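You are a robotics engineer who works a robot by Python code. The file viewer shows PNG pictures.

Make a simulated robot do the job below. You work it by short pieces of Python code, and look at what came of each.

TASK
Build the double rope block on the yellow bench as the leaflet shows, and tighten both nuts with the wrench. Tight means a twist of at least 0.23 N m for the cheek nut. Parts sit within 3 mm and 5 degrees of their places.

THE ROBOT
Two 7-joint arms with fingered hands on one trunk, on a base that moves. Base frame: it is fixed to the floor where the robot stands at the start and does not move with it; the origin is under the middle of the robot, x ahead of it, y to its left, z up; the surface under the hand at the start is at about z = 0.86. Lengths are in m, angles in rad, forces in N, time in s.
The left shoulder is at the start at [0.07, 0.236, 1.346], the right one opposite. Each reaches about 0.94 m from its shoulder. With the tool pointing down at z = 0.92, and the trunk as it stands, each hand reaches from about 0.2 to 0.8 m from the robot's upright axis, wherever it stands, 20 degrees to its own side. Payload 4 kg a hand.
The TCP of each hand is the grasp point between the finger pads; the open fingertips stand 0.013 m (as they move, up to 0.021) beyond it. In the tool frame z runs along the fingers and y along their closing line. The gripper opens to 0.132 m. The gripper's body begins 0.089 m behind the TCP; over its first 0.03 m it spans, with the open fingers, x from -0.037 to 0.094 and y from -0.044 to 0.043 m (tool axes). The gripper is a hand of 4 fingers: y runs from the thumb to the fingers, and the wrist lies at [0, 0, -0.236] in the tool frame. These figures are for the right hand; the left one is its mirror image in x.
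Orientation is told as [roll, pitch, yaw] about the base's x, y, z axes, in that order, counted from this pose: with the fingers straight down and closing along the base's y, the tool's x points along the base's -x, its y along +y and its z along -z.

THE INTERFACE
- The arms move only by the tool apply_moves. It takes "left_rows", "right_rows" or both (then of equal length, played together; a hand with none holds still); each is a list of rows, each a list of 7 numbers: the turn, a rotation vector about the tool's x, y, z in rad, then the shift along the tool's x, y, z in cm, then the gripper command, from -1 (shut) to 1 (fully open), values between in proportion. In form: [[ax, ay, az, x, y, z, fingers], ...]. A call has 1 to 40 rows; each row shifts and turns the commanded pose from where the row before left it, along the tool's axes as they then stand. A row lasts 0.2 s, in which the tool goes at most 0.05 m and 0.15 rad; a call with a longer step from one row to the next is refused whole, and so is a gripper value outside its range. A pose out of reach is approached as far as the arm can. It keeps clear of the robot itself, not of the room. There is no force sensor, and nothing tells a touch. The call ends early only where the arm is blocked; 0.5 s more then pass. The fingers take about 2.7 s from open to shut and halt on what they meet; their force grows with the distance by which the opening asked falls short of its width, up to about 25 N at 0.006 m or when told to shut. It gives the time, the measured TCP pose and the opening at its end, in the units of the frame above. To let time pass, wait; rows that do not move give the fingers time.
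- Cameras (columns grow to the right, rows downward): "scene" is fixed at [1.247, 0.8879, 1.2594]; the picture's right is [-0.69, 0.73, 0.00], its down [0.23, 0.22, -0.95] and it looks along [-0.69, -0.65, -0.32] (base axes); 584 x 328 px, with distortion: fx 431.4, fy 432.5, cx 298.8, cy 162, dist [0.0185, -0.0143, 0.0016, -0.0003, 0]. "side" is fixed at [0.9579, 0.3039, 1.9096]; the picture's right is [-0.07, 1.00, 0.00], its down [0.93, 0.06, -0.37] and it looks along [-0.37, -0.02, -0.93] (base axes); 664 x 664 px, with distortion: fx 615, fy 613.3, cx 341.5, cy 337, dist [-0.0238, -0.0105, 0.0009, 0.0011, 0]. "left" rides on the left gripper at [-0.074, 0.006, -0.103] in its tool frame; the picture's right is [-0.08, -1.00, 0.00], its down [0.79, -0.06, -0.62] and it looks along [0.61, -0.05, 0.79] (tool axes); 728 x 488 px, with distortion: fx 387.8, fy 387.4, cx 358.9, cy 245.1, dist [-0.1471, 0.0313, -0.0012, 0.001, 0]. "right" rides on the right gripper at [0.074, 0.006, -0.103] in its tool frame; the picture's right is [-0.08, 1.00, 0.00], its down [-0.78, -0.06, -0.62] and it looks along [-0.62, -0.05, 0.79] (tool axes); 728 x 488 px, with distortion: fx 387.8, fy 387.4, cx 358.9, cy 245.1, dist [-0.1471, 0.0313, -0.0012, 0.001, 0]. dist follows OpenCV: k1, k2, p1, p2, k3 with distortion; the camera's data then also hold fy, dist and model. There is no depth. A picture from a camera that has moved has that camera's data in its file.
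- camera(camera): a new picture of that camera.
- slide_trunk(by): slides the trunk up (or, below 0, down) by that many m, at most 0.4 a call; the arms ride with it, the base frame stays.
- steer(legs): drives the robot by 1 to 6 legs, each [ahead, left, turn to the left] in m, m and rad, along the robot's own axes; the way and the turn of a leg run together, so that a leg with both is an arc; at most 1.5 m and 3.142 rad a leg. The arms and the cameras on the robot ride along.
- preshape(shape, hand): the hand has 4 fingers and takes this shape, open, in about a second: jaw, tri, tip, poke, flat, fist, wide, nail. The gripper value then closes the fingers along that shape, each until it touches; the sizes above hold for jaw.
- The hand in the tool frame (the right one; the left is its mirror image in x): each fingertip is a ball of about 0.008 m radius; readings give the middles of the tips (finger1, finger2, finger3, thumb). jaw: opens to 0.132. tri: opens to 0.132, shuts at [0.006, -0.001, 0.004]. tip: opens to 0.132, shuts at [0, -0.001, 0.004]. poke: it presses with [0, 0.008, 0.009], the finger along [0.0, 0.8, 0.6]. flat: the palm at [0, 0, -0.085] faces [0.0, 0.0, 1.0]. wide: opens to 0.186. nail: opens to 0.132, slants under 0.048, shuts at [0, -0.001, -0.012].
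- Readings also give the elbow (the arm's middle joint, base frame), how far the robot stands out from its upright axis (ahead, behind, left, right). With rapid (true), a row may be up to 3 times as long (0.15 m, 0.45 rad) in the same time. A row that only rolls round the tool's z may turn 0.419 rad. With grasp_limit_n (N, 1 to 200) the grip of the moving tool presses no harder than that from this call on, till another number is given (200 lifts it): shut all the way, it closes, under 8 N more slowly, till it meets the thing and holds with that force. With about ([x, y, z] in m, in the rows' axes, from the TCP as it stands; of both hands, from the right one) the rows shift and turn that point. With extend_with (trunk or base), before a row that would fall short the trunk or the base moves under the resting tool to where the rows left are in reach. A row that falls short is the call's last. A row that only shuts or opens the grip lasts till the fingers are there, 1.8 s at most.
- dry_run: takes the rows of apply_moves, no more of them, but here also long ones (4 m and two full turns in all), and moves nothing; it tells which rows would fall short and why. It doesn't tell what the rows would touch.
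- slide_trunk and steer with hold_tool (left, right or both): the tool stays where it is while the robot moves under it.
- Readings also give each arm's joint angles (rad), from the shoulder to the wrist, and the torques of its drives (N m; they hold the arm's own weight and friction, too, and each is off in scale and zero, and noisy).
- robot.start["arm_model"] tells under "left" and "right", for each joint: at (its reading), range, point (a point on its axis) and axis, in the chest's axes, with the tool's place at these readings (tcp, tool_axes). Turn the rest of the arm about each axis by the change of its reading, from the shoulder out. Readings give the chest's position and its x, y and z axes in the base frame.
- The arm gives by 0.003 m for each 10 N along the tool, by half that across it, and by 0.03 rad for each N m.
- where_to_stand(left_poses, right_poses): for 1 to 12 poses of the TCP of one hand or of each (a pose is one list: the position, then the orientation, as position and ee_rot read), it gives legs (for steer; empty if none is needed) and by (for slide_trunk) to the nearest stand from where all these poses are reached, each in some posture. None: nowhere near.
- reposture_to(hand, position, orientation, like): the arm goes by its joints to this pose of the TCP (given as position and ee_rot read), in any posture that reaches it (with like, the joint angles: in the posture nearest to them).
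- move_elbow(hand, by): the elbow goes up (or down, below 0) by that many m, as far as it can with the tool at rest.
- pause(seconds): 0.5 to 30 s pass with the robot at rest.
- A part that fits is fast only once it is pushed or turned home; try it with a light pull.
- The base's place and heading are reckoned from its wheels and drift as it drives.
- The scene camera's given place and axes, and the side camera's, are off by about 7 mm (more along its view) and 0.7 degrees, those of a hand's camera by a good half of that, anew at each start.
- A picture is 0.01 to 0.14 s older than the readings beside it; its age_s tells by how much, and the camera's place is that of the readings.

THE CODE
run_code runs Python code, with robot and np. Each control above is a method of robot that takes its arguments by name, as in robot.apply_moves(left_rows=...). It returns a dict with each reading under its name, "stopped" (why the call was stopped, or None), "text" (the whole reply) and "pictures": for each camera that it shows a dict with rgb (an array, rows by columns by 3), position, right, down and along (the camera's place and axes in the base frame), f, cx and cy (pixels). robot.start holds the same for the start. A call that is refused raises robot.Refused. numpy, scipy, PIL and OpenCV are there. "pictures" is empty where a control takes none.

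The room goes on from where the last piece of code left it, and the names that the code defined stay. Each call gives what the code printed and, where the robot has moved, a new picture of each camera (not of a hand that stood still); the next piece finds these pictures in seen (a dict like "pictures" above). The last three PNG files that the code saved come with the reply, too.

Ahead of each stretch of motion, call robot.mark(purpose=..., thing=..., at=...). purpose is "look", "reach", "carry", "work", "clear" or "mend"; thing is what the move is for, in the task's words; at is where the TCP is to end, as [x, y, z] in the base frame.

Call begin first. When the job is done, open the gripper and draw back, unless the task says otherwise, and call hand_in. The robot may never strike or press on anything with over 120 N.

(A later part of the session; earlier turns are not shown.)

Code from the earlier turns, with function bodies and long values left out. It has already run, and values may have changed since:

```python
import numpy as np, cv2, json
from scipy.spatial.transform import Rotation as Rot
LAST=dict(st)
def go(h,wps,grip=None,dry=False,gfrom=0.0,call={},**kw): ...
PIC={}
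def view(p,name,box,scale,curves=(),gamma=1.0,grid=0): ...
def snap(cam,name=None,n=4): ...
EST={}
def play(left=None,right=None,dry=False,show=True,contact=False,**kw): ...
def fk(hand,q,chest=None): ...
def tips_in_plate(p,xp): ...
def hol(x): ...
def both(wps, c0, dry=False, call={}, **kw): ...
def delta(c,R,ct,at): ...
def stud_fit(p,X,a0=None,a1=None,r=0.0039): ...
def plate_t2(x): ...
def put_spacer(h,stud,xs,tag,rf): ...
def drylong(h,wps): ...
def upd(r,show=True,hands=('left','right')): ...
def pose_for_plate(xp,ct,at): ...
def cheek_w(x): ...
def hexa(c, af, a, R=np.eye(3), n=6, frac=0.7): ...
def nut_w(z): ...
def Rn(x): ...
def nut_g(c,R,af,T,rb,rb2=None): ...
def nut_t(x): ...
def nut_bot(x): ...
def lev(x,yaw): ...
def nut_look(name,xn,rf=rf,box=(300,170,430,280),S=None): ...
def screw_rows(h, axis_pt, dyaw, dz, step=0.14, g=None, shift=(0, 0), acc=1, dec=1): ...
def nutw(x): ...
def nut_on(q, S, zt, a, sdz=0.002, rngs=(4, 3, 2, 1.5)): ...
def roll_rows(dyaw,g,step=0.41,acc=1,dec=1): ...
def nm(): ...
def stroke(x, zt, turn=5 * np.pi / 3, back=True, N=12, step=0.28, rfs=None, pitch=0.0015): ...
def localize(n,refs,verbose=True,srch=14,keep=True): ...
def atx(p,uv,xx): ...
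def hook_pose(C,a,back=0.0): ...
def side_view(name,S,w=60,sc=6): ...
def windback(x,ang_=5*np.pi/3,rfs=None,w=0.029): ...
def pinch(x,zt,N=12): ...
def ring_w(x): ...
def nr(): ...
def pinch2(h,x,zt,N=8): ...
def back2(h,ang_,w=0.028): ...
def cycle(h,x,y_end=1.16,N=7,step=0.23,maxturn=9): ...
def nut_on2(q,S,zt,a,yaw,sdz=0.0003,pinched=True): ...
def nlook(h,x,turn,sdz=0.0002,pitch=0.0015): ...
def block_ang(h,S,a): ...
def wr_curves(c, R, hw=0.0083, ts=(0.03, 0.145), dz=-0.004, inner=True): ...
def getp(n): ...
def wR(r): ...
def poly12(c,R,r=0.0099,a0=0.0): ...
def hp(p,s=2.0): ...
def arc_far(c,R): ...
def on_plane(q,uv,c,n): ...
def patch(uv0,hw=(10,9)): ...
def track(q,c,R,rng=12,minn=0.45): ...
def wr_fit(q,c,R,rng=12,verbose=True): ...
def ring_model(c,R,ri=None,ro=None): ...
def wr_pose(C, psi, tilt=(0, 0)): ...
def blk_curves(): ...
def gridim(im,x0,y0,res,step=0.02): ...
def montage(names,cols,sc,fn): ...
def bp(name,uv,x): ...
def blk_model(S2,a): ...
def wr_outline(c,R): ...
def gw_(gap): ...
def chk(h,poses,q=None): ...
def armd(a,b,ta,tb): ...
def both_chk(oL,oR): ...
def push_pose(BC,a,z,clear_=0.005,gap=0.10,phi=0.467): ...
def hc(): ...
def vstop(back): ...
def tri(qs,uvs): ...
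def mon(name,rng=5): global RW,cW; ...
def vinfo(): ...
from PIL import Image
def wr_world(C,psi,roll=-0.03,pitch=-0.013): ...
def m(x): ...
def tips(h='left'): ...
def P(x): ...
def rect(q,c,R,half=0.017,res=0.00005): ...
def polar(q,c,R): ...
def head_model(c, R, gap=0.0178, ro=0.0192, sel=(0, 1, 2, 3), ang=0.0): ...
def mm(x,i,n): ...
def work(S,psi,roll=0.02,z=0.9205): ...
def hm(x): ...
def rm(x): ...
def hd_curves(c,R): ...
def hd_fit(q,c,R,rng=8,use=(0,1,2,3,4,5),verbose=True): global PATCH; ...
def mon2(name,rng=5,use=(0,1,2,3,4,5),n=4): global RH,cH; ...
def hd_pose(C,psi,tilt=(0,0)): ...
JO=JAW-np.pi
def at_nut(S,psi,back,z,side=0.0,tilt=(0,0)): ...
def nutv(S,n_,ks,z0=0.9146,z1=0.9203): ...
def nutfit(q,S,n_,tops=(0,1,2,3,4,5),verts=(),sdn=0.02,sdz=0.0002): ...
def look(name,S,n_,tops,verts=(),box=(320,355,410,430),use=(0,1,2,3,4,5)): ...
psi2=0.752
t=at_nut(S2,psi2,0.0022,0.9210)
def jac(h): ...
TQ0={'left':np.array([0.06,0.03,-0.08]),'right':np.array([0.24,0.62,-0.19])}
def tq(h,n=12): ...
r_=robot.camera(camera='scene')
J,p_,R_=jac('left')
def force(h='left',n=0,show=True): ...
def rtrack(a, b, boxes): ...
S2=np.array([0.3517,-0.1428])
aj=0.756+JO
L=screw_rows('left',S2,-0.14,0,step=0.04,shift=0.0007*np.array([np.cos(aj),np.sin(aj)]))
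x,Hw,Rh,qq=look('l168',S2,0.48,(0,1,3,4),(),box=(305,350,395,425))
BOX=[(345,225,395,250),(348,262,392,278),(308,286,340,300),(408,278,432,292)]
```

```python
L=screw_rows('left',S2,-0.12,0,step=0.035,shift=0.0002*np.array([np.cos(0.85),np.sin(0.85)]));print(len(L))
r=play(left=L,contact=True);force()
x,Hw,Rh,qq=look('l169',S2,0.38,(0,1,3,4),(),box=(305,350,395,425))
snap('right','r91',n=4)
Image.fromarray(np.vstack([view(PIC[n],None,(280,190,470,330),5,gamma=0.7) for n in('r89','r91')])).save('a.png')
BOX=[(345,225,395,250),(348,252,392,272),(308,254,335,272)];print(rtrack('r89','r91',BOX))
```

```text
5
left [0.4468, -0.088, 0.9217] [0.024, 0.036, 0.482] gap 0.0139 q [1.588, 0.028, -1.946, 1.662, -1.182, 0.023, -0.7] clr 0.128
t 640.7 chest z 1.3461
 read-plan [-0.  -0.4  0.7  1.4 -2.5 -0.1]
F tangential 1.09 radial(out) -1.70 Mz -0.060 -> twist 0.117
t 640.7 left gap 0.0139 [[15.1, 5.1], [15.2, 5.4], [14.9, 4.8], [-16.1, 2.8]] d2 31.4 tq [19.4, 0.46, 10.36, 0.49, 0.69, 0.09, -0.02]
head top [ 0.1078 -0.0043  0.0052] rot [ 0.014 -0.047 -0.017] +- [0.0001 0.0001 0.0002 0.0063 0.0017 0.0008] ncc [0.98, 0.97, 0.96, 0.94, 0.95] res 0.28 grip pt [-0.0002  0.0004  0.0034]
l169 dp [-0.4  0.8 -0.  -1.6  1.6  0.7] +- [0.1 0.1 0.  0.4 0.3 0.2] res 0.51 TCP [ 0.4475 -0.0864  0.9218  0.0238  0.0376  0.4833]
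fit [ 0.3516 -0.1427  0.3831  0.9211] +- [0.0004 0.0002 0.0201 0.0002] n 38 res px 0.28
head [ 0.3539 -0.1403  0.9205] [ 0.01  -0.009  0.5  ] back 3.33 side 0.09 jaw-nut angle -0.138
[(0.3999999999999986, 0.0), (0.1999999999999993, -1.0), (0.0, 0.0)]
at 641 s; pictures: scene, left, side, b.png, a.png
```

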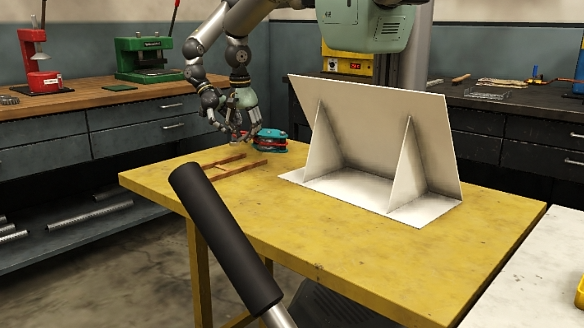

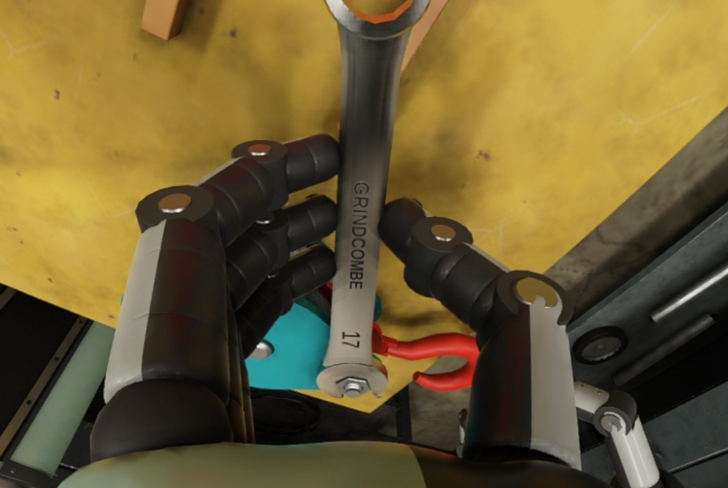

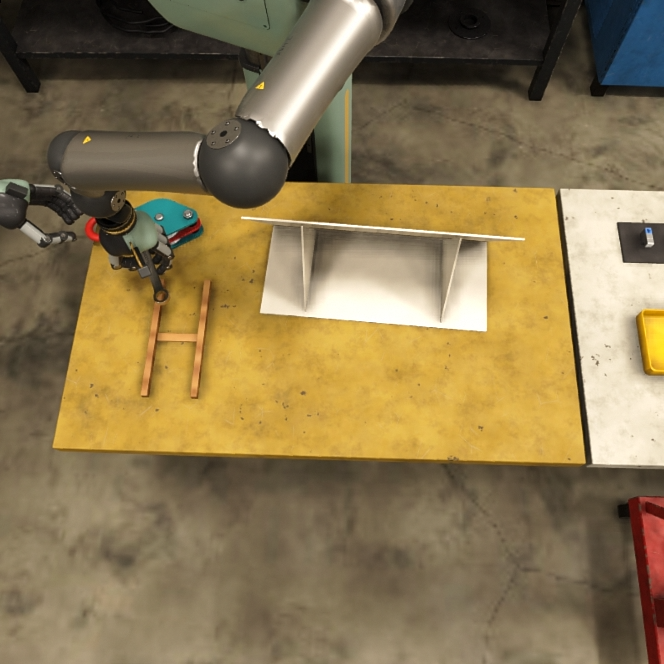

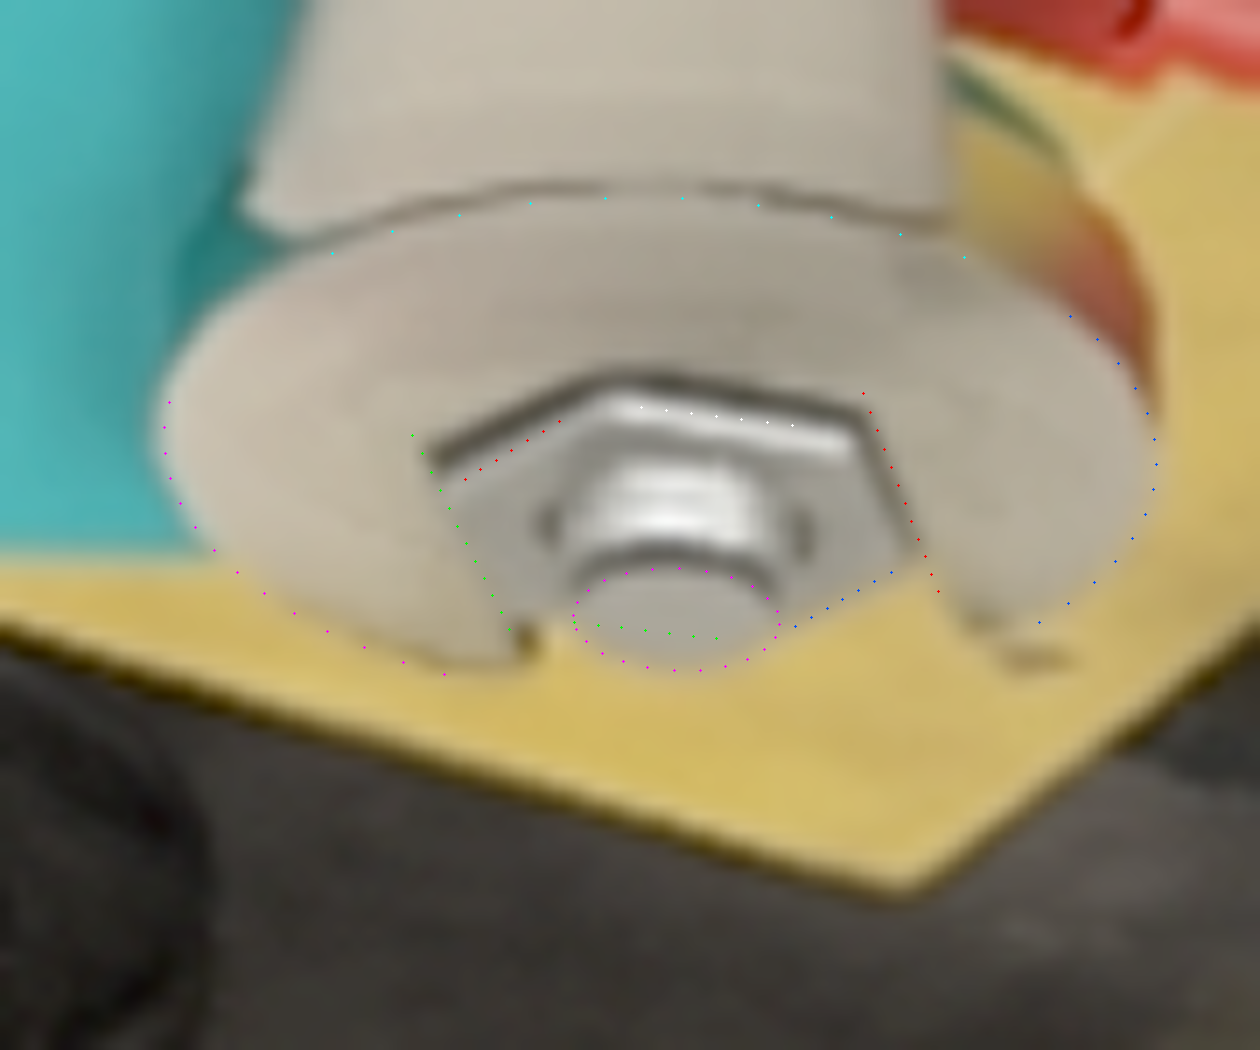

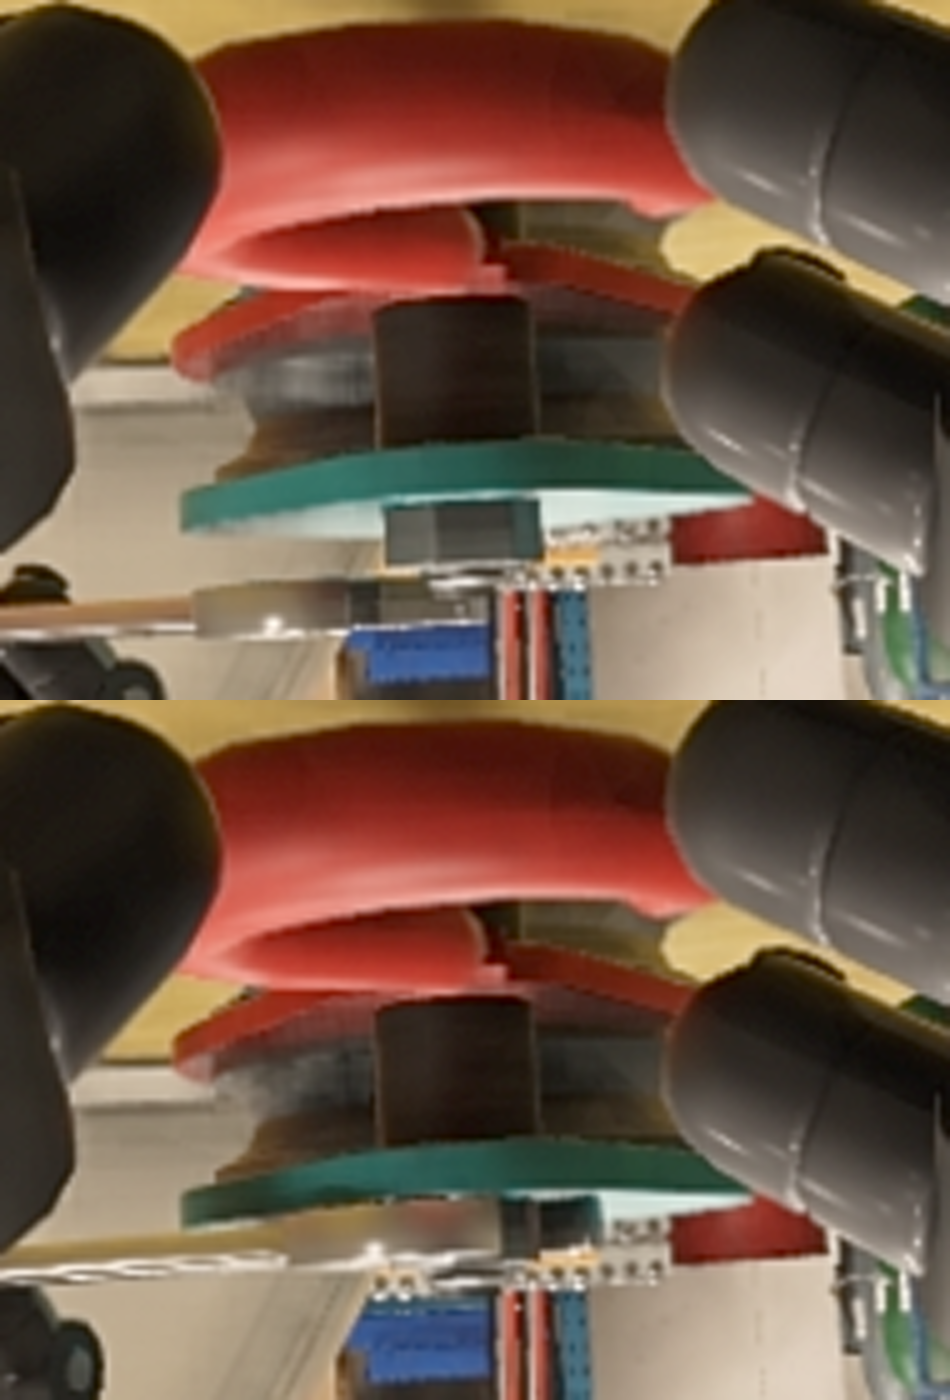

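```python
S2=np.array([0.3516,-0.1427]);a_=EST['left'][5]
L=screw_rows('left',S2,-0.16,0.0005,step=0.04,shift=0.0006*np.array([np.cos(a_),np.sin(a_)]));print(len(L))
r=play(left=L,contact=True);force()
x,Hw,Rh,qq=look('l170',S2,0.23,(0,1,3,4),(),box=(305,350,395,425))
snap('right','r92',n=4)
Image.fromarray(np.vstack([view(PIC[n],None,(280,190,470,330),5,gamma=0.7) for n in('r89','r92')])).save('a.png')
print(rtrack('r89','r92',BOX))
```

```text
5
left [0.4545, -0.1024, 0.9221] [0.028, 0.035, 0.323] gap 0.014 q [1.604, -0.024, -1.97, 1.578, -1.168, 0.073, -0.881] clr 0.137
t 642.1 chest z 1.3461
 read-plan [-0.2  0.8  0.8  4.2 -2.6  2.3]
F tangential 1.72 radial(out) -0.21 Mz -0.030 -> twist 0.186
t 642.1 left gap 0.014 [[15.1, 5.1], [15.2, 5.4], [14.9, 4.8], [-14.8, 3.0]] d2 30.1 tq [19.91, 0.6, 10.0, 0.01, 0.52, -0.19, -0.05]
head top [ 0.1079 -0.0045  0.0049] rot [ 0.019 -0.044 -0.02 ] +- [0.0001 0.     0.0002 0.0062 0.0016 0.0006] ncc [0.98, 0.98, 0.96, 0.96, 0.95] res 0.36 grip pt [-0.0001  0.0007  0.0034]
l170 dp [-0.2  0.2 -1.3 -2.1  2.5  1.1] +- [0.1 0.1 0.  0.4 0.3 0.2] res 0.51 TCP [ 0.4551 -0.1018  0.9213  0.0283  0.0391  0.3272]
fit [ 0.3512 -0.1427  0.2312  0.9212] +- [0.0004 0.0002 0.02   0.0002] n 39 res px 0.37
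head [ 0.3542 -0.1405  0.9205] [ 0.01  -0.006  0.347] back 3.68 side 0.01 jaw-nut angle -0.139
[(0.1999999999999993, 0.20000000000000018), (-6.0, 0.20000000000000018), (-0.8000000000000007, 0.0)]
at 642 s; pictures: scene, left, side, b.png, a.png
```

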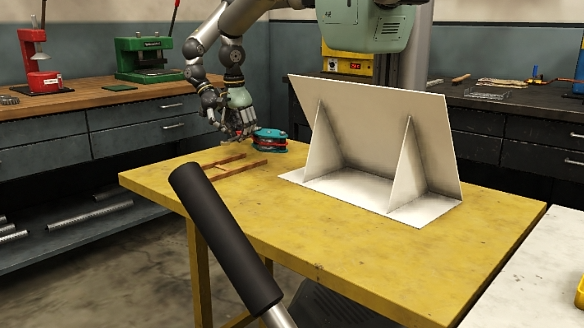

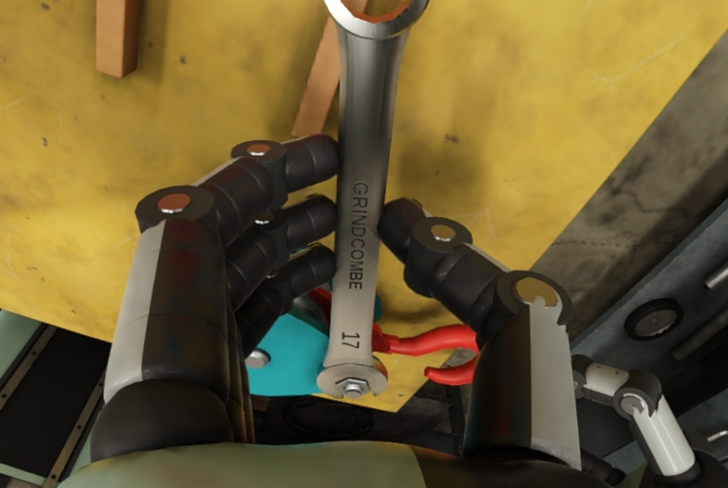

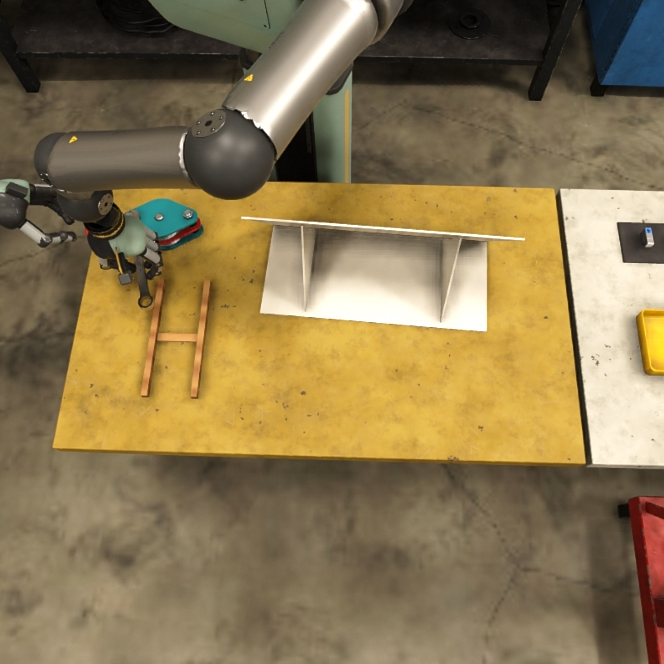

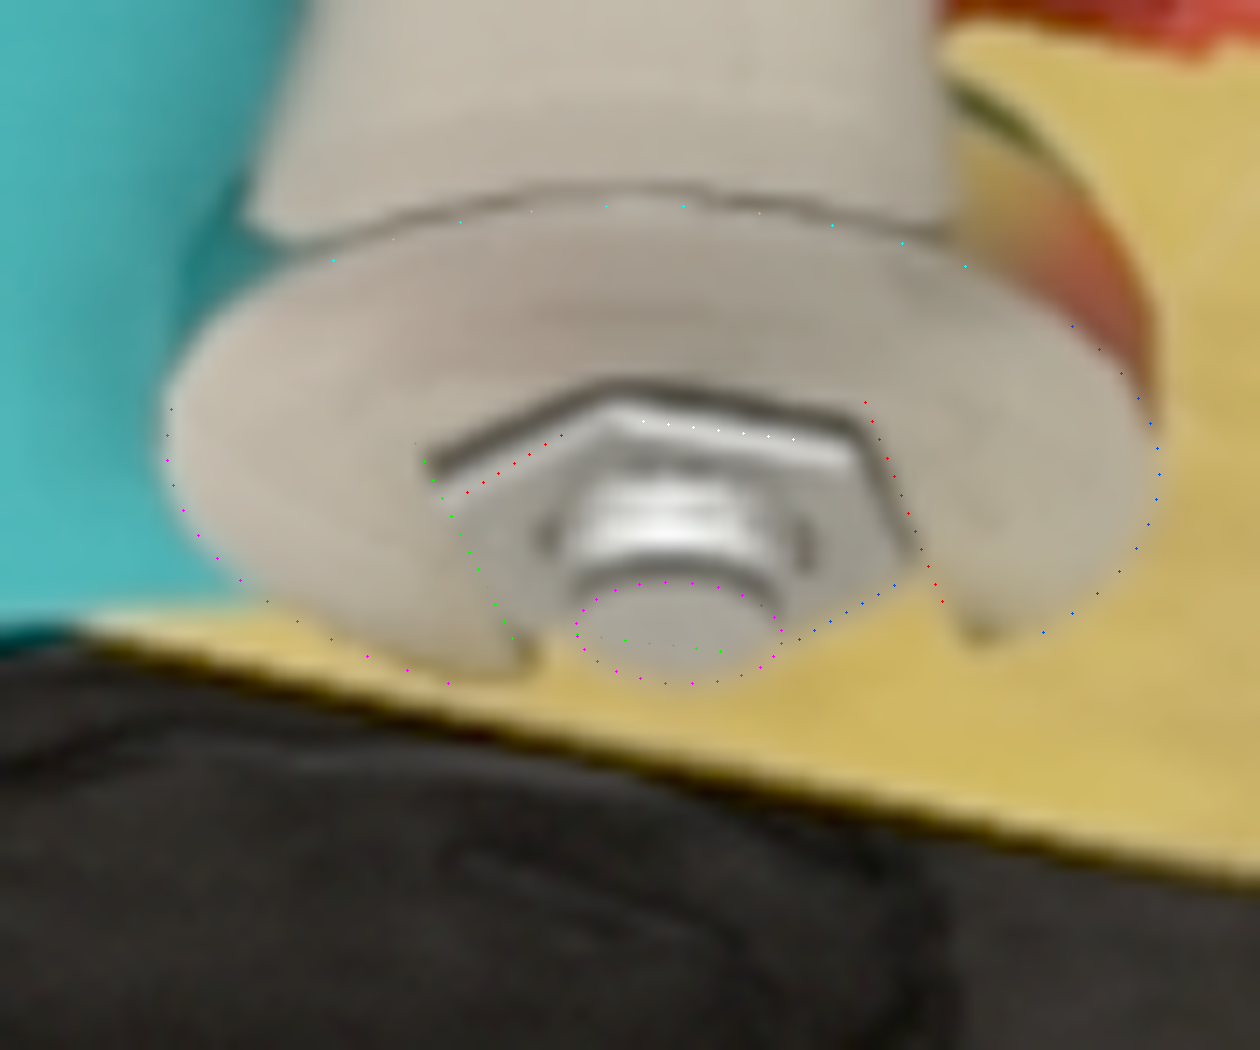

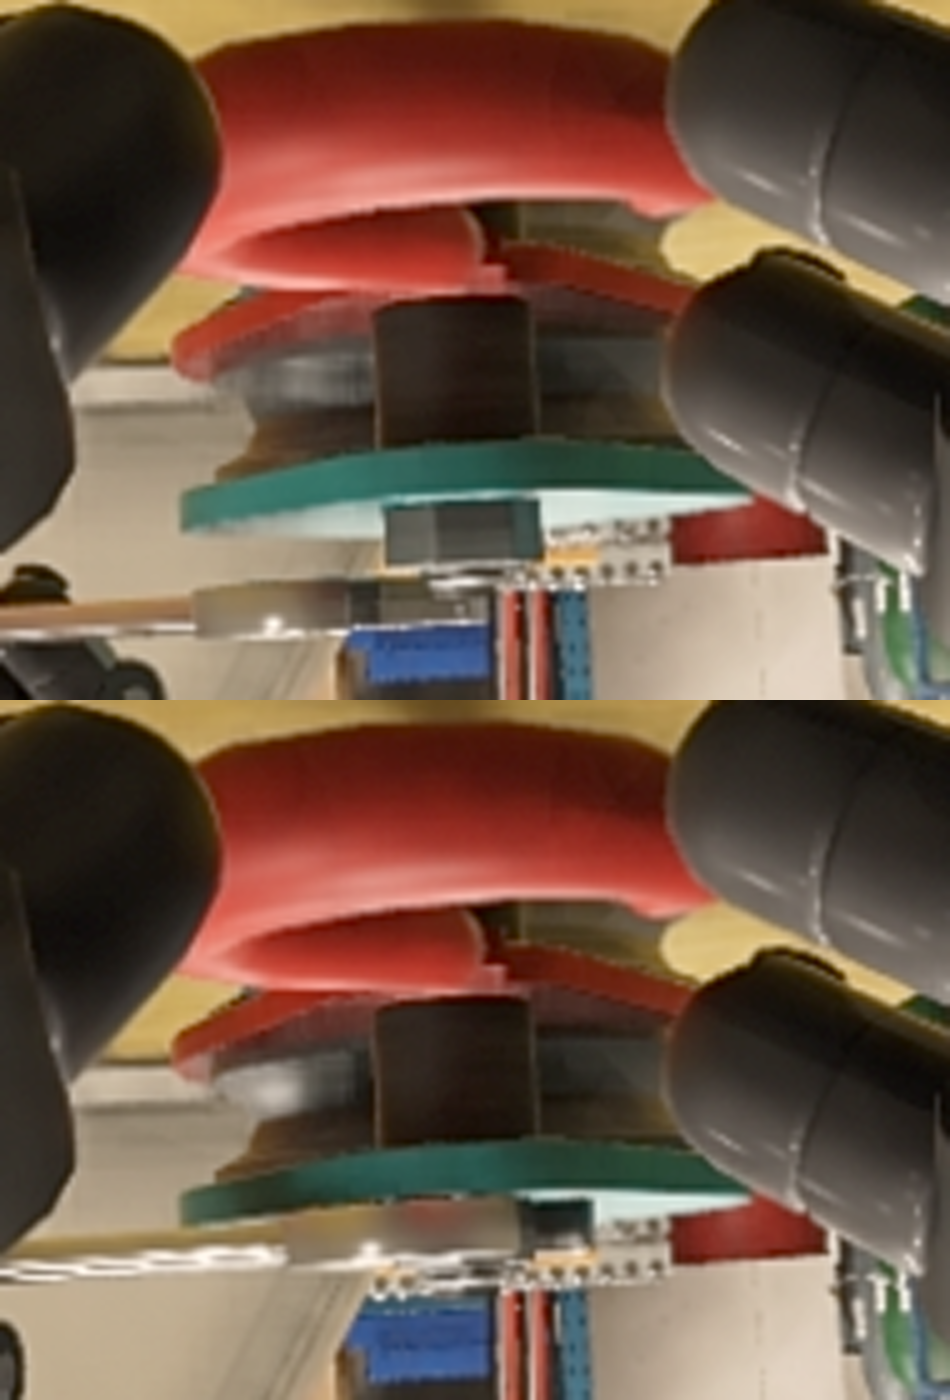

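```python
S2=np.array([0.3514,-0.1427]);a_=EST['left'][5]
L=screw_rows('left',S2,-0.13,0.0003,step=0.035,shift=0.0005*np.array([np.cos(a_),np.sin(a_)]));print(len(L))
r=play(left=L,contact=True);force();force(n=1)
x,Hw,Rh,qq=look('l171',S2,0.10,(0,1,3,4),(),box=(305,350,395,425))
snap('right','r93',n=4)
Image.fromarray(np.vstack([view(PIC[n],None,(280,190,470,330),5,gamma=0.7) for n in('r89','r93')])).save('a.png')
print(rtrack('r92','r93',BOX))
```

```text
5
left [0.4582, -0.1154, 0.9205] [0.025, 0.034, 0.198] gap 0.014 q [1.614, -0.068, -1.991, 1.518, -1.152, 0.105, -1.021] clr 0.144
t 643.5 chest z 1.3468
 read-plan [-0.7  1.1 -0.5 -3.3 -5.1  3.5]
F tangential 3.63 radial(out) 1.65 Mz 0.020 -> twist 0.392
F tangential 3.62 radial(out) 1.63 Mz 0.030 -> twist 0.391
t 644.0 left gap 0.0139 [[15.4, 5.7], [15.6, 4.8], [14.9, 4.8], [-14.8, 3.0]] d2 30.5 tq [20.81, 0.99, 9.87, -1.54, 0.76, -0.74, -0.12]
head top [ 0.1082 -0.0054  0.0038] rot [ 0.014 -0.032 -0.031] +- [0.0001 0.     0.0002 0.0064 0.0016 0.0006] ncc [0.98, 0.96, 0.95, 0.95, 0.96] res 0.2 grip pt [0.0003 0.0009 0.0036]
l171 dp [-0.1 -0.3 -0.4 -0.3  2.4  0.2] +- [0.1 0.1 0.1 0.3 0.3 0.2] res 0.52 TCP [ 0.4593 -0.1148  0.9204  0.025   0.0376  0.1997]
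fit [ 0.3517 -0.1435  0.0966  0.9211] +- [0.0004 0.0002 0.0204 0.0002] n 29 res px 0.23
head [ 0.3543 -0.1415  0.9206] [0.012 0.005 0.23 ] back 3.21 side 0.57 jaw-nut angle -0.121
[(1.3999999999999986, -0.7999999999999998), (0.0, -0.40000000000000036), (-1.6000000000000014, -0.20000000000000018)]
at 644 s; pictures: scene, left, side, b.png, a.png
```

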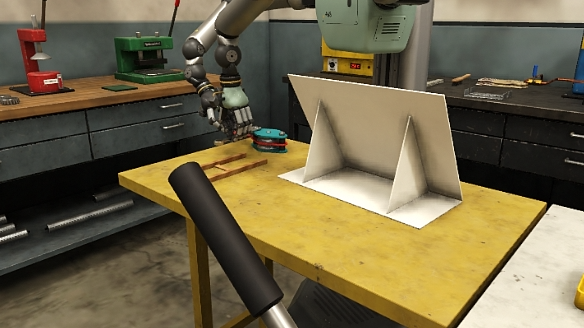

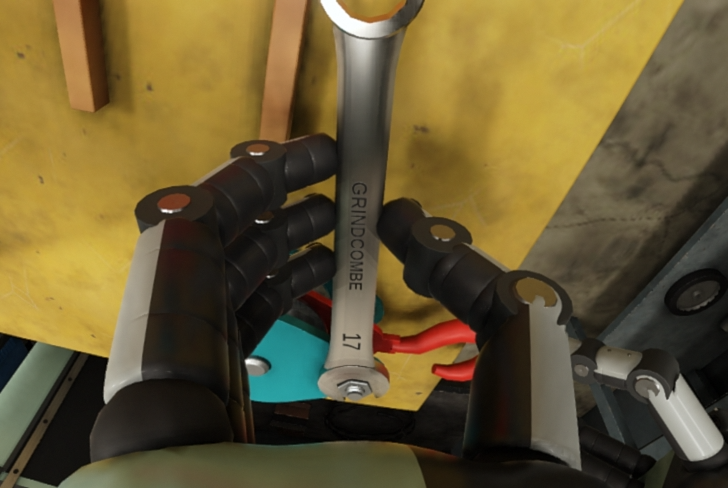

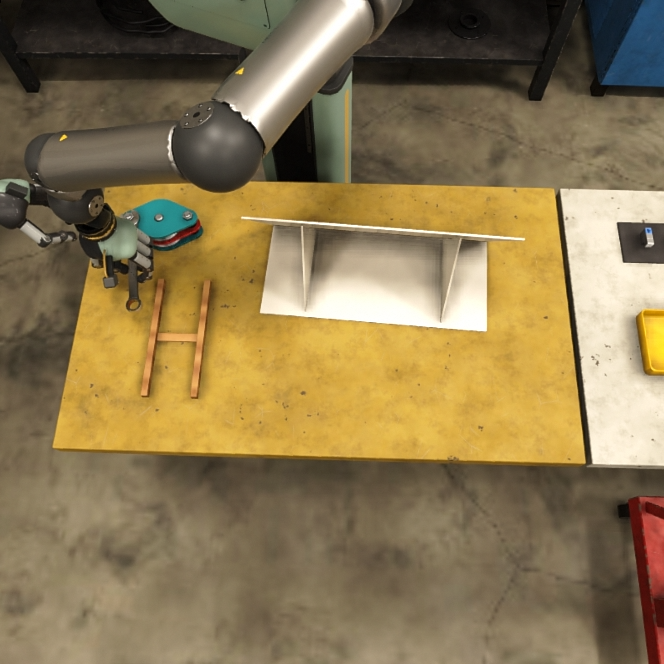

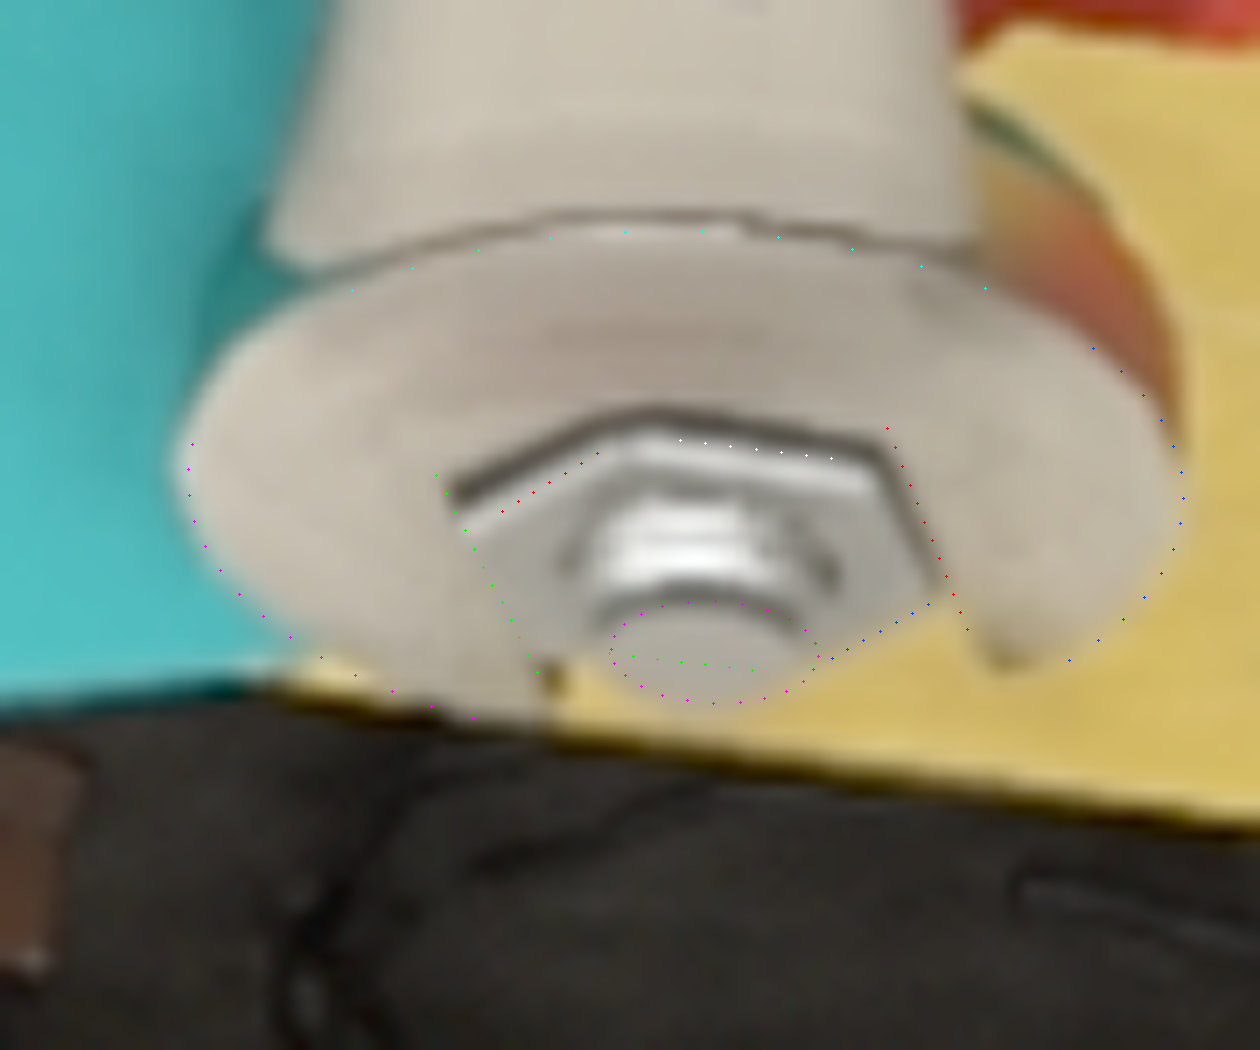

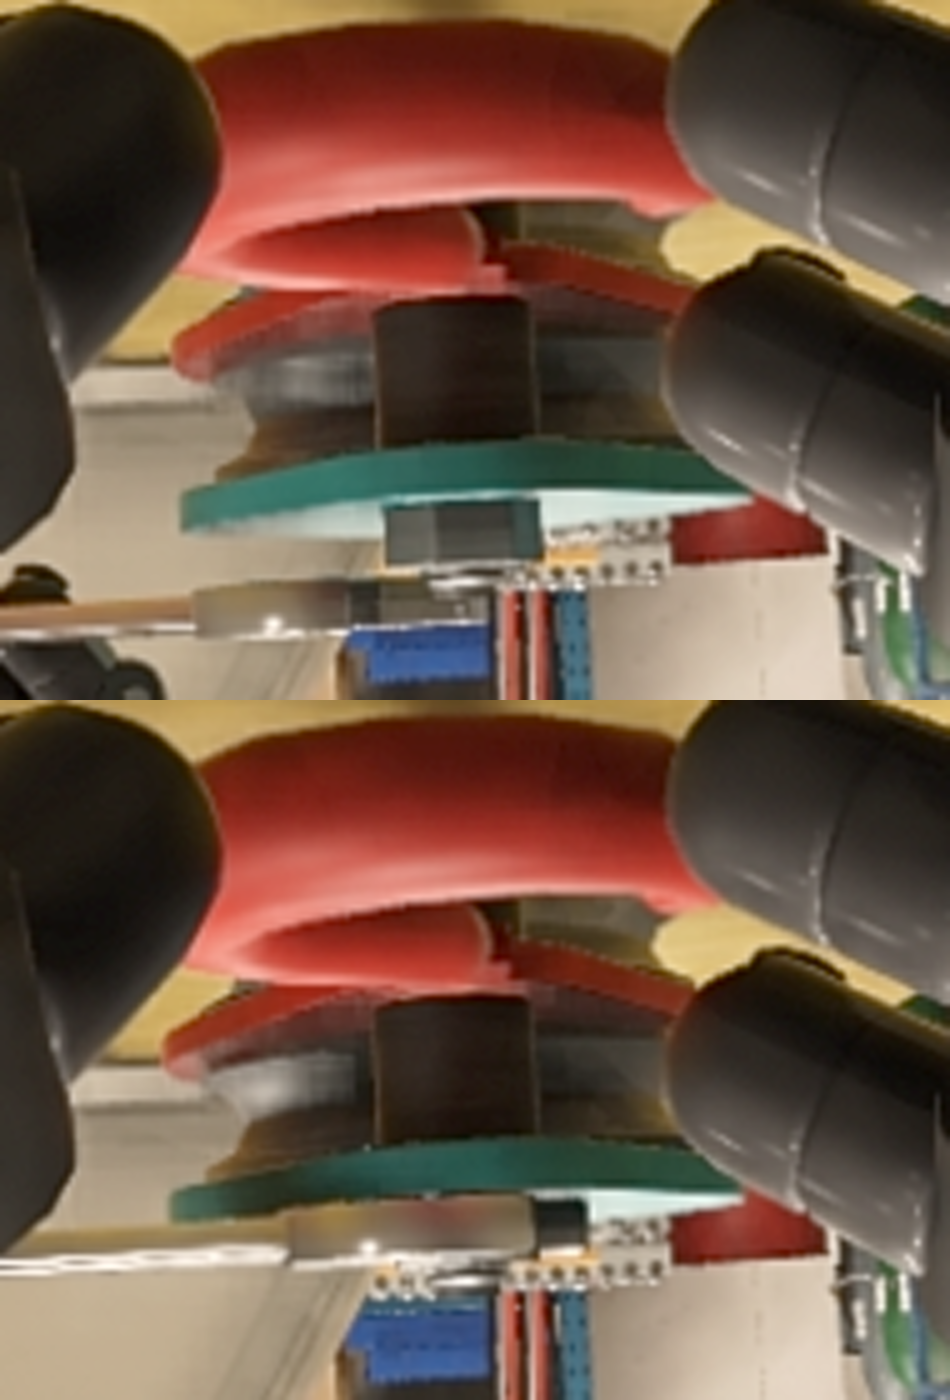

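```python
S2=np.array([0.3515,-0.1433]);a_=EST['left'][5]
L=screw_rows('left',S2,-0.06,0.0,step=0.02,shift=0.0002*np.array([np.cos(a_),np.sin(a_)]));print(len(L))
r=play(left=L,contact=True);force()
x,Hw,Rh,qq=look('l172',S2,0.04,(0,1,3,4),(),box=(305,350,395,425))
snap('right','r94',n=4)
Image.fromarray(np.vstack([view(PIC[n],None,(280,190,470,330),5,gamma=0.7) for n in('r93','r94')])).save('a.png')
print(rtrack('r93','r94',BOX))
```

```text
4
left [0.4604, -0.1243, 0.9212] [0.025, 0.034, 0.136] gap 0.0134 q [1.62, -0.093, -2.002, 1.485, -1.145, 0.122, -1.087] clr 0.148
t 645.0 chest z 1.3468
 read-plan [ 0.5 -1.9  0.8 -0.  -3.6 -1.1]
F tangential 1.21 radial(out) 1.80 Mz -0.000 -> twist 0.131
t 645.0 left gap 0.0134 [[14.8, 4.9], [15.6, 4.9], [13.7, 4.9], [-14.8, 3.0]] d2 30.5 tq [21.01, 1.31, 8.61, -1.58, 0.13, -0.48, -0.08]
head top [ 0.1084 -0.0044  0.0034] rot [ 0.017 -0.028 -0.018] +- [0.0001 0.     0.0002 0.0064 0.0016 0.0006] ncc [0.98, 0.97, 0.97, 0.93, 0.97] res 0.32 grip pt [0.0004 0.0005 0.0037]
l172 dp [-0.4  1.2 -0.9 -1.2  2.7  0.9] +- [0.1 0.1 0.1 0.3 0.3 0.2] res 0.62 TCP [ 0.4612 -0.1222  0.9199  0.0245  0.0367  0.1396]
fit [ 0.3521 -0.1434  0.0377  0.9211] +- [0.0004 0.0002 0.0199 0.0002] n 27 res px 0.25
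head [ 0.3545 -0.1416  0.9204] [0.008 0.009 0.157] back 2.91 side 0.67 jaw-nut angle -0.135
[(-0.1999999999999993, -0.20000000000000018), (-0.3999999999999986, -0.20000000000000018), (-0.3999999999999986, 0.0)]
at 645 s; pictures: scene, left, side, b.png, a.png
```

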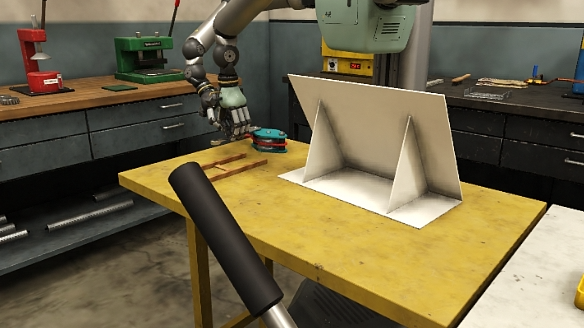

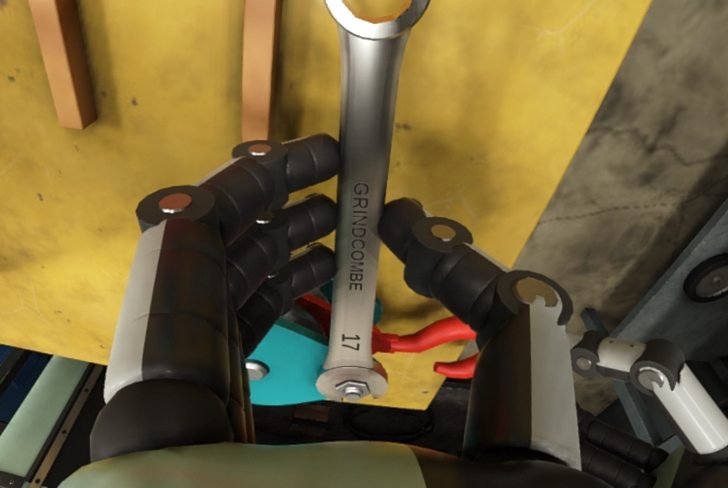

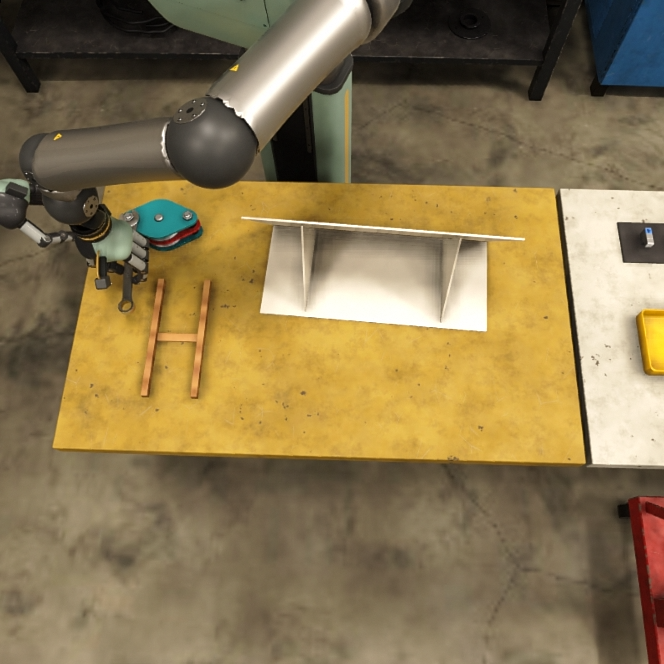

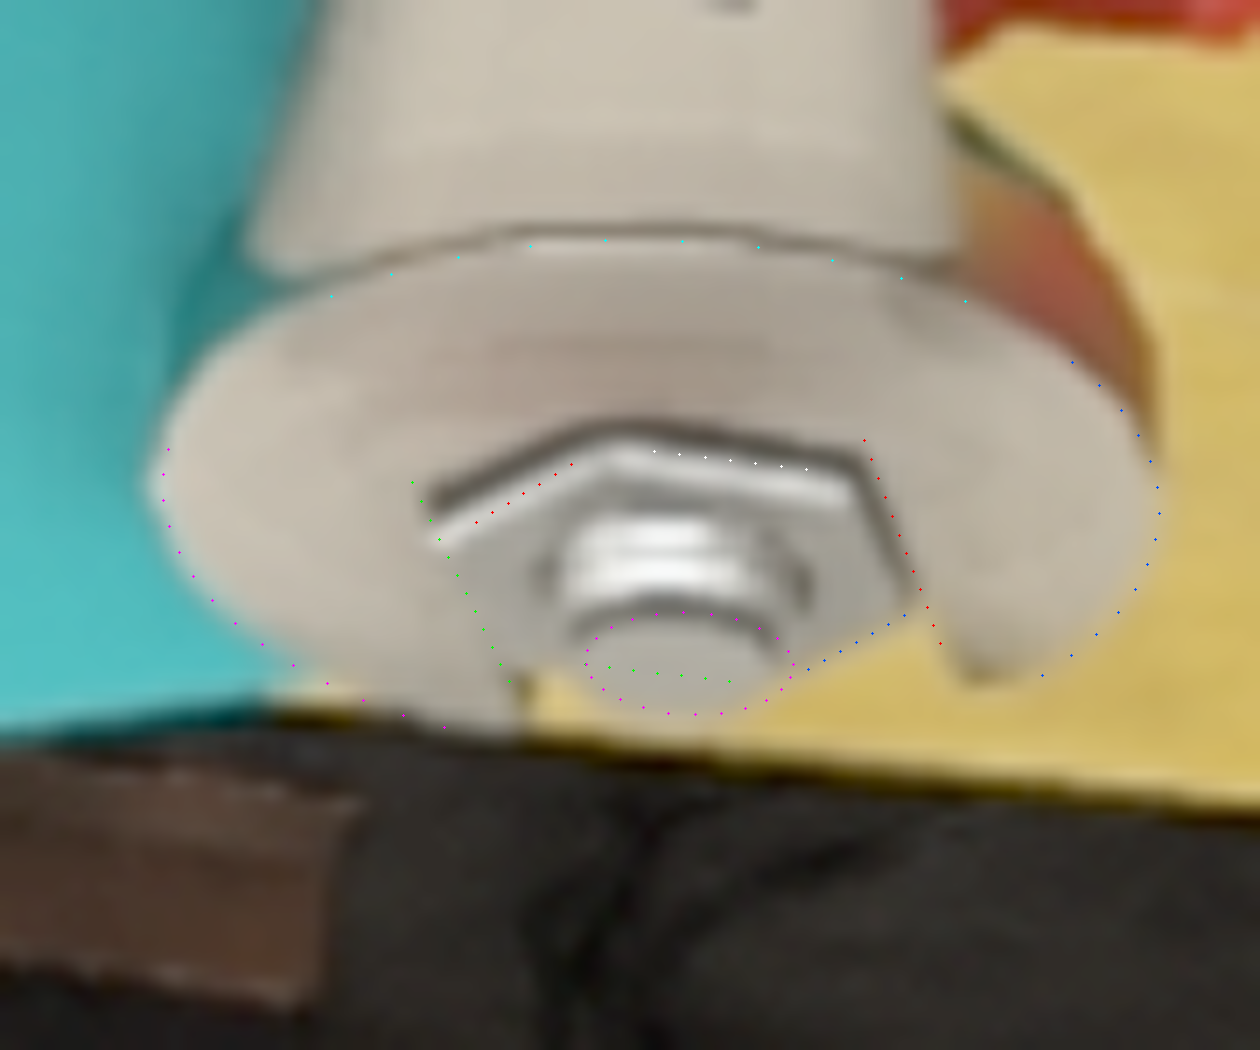

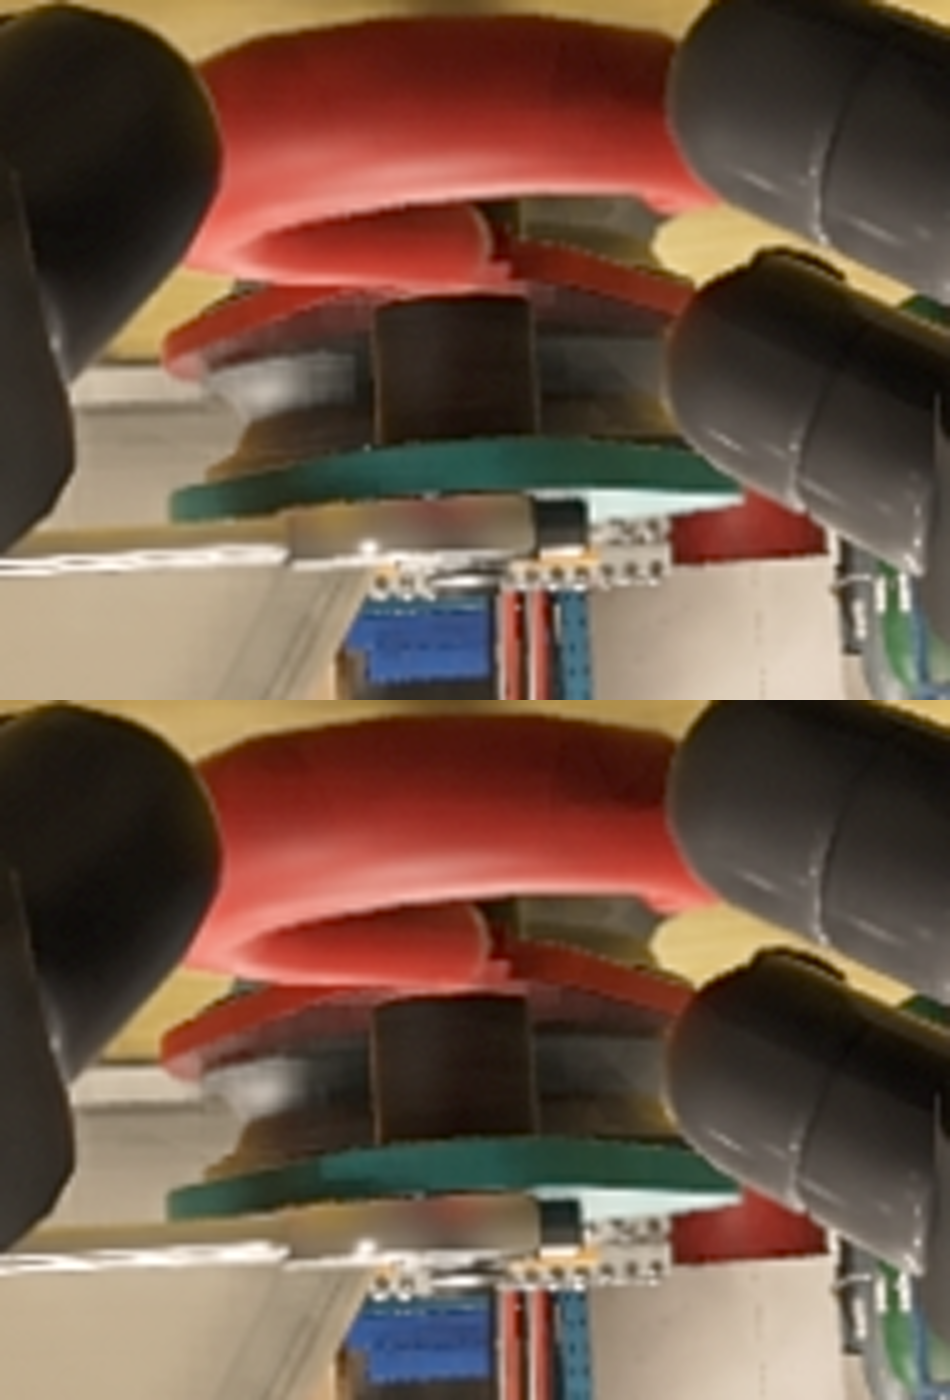

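```python
def pull(S,d,tag,nref,prev,rad=0.0,dz=0.0,step=0.025):
    a_=EST['left'][5]
    L=screw_rows('left',S,-d,dz,step=step,shift=rad*np.array([np.cos(a_),np.sin(a_)]))
    play(left=L,contact=True);force()
    out=look('l%d'%tag,S,nref,(0,1,3,4),(),box=(305,350,395,425))
    snap('right','r%d'%(prev+1),n=4);print(rtrack('r%d'%prev,'r%d'%(prev+1),BOX))
    Image.fromarray(np.vstack([view(PIC['r%d'%n],None,(280,190,470,330),5,gamma=0.7) for n in(prev,prev+1)])).save('a.png')
    return out
S2=np.array([0.3519,-0.1433])
x,Hw,Rh,qq=pull(S2,0.07,173,-0.03,94,rad=-0.0002,dz=-0.0004)
```

```text
left [0.4612, -0.1305, 0.9198] [0.029, 0.032, 0.064] gap 0.0138 q [1.627, -0.12, -2.014, 1.452, -1.138, 0.145, -1.161] clr 0.152
t 646.1 chest z 1.3467
 read-plan [ 0.1  0.5 -0.5  4.5 -4.7 -2.9]
F tangential 2.04 radial(out) 2.01 Mz 0.080 -> twist 0.221
t 646.1 left gap 0.0138 [[14.8, 4.9], [15.6, 4.9], [14.2, 5.3], [-14.8, 3.0]] d2 30.5 tq [21.44, 1.18, 9.63, -2.09, 0.39, -0.6, -0.16]
head top [ 0.1083 -0.0053  0.0036] rot [ 0.016 -0.029 -0.028] +- [0.0001 0.     0.0002 0.0063 0.0017 0.0006] ncc [0.98, 0.97, 0.97, 0.94, 0.96] res 0.38 grip pt [0.0004 0.0006 0.0037]
l173 dp [ 0.   0.8 -0.  -1.5  2.   0.5] +- [0.1 0.1 0.1 0.2 0.3 0.2] res 0.67 TCP [ 0.4623 -0.1294  0.9204  0.027   0.0354  0.0669]
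fit [ 0.352  -0.1435 -0.0319  0.9211] +- [0.0004 0.0002 0.0199 0.0002] n 27 res px 0.35
head [ 0.3545 -0.1419  0.9205] [0.012 0.006 0.094] back 2.94 side 0.6 jaw-nut angle -0.129
[(0.0, 0.0), (-0.1999999999999993, -0.20000000000000018), (-0.3999999999999986, 0.0)]
at 646 s; pictures: scene, left, side, b.png, a.png
```

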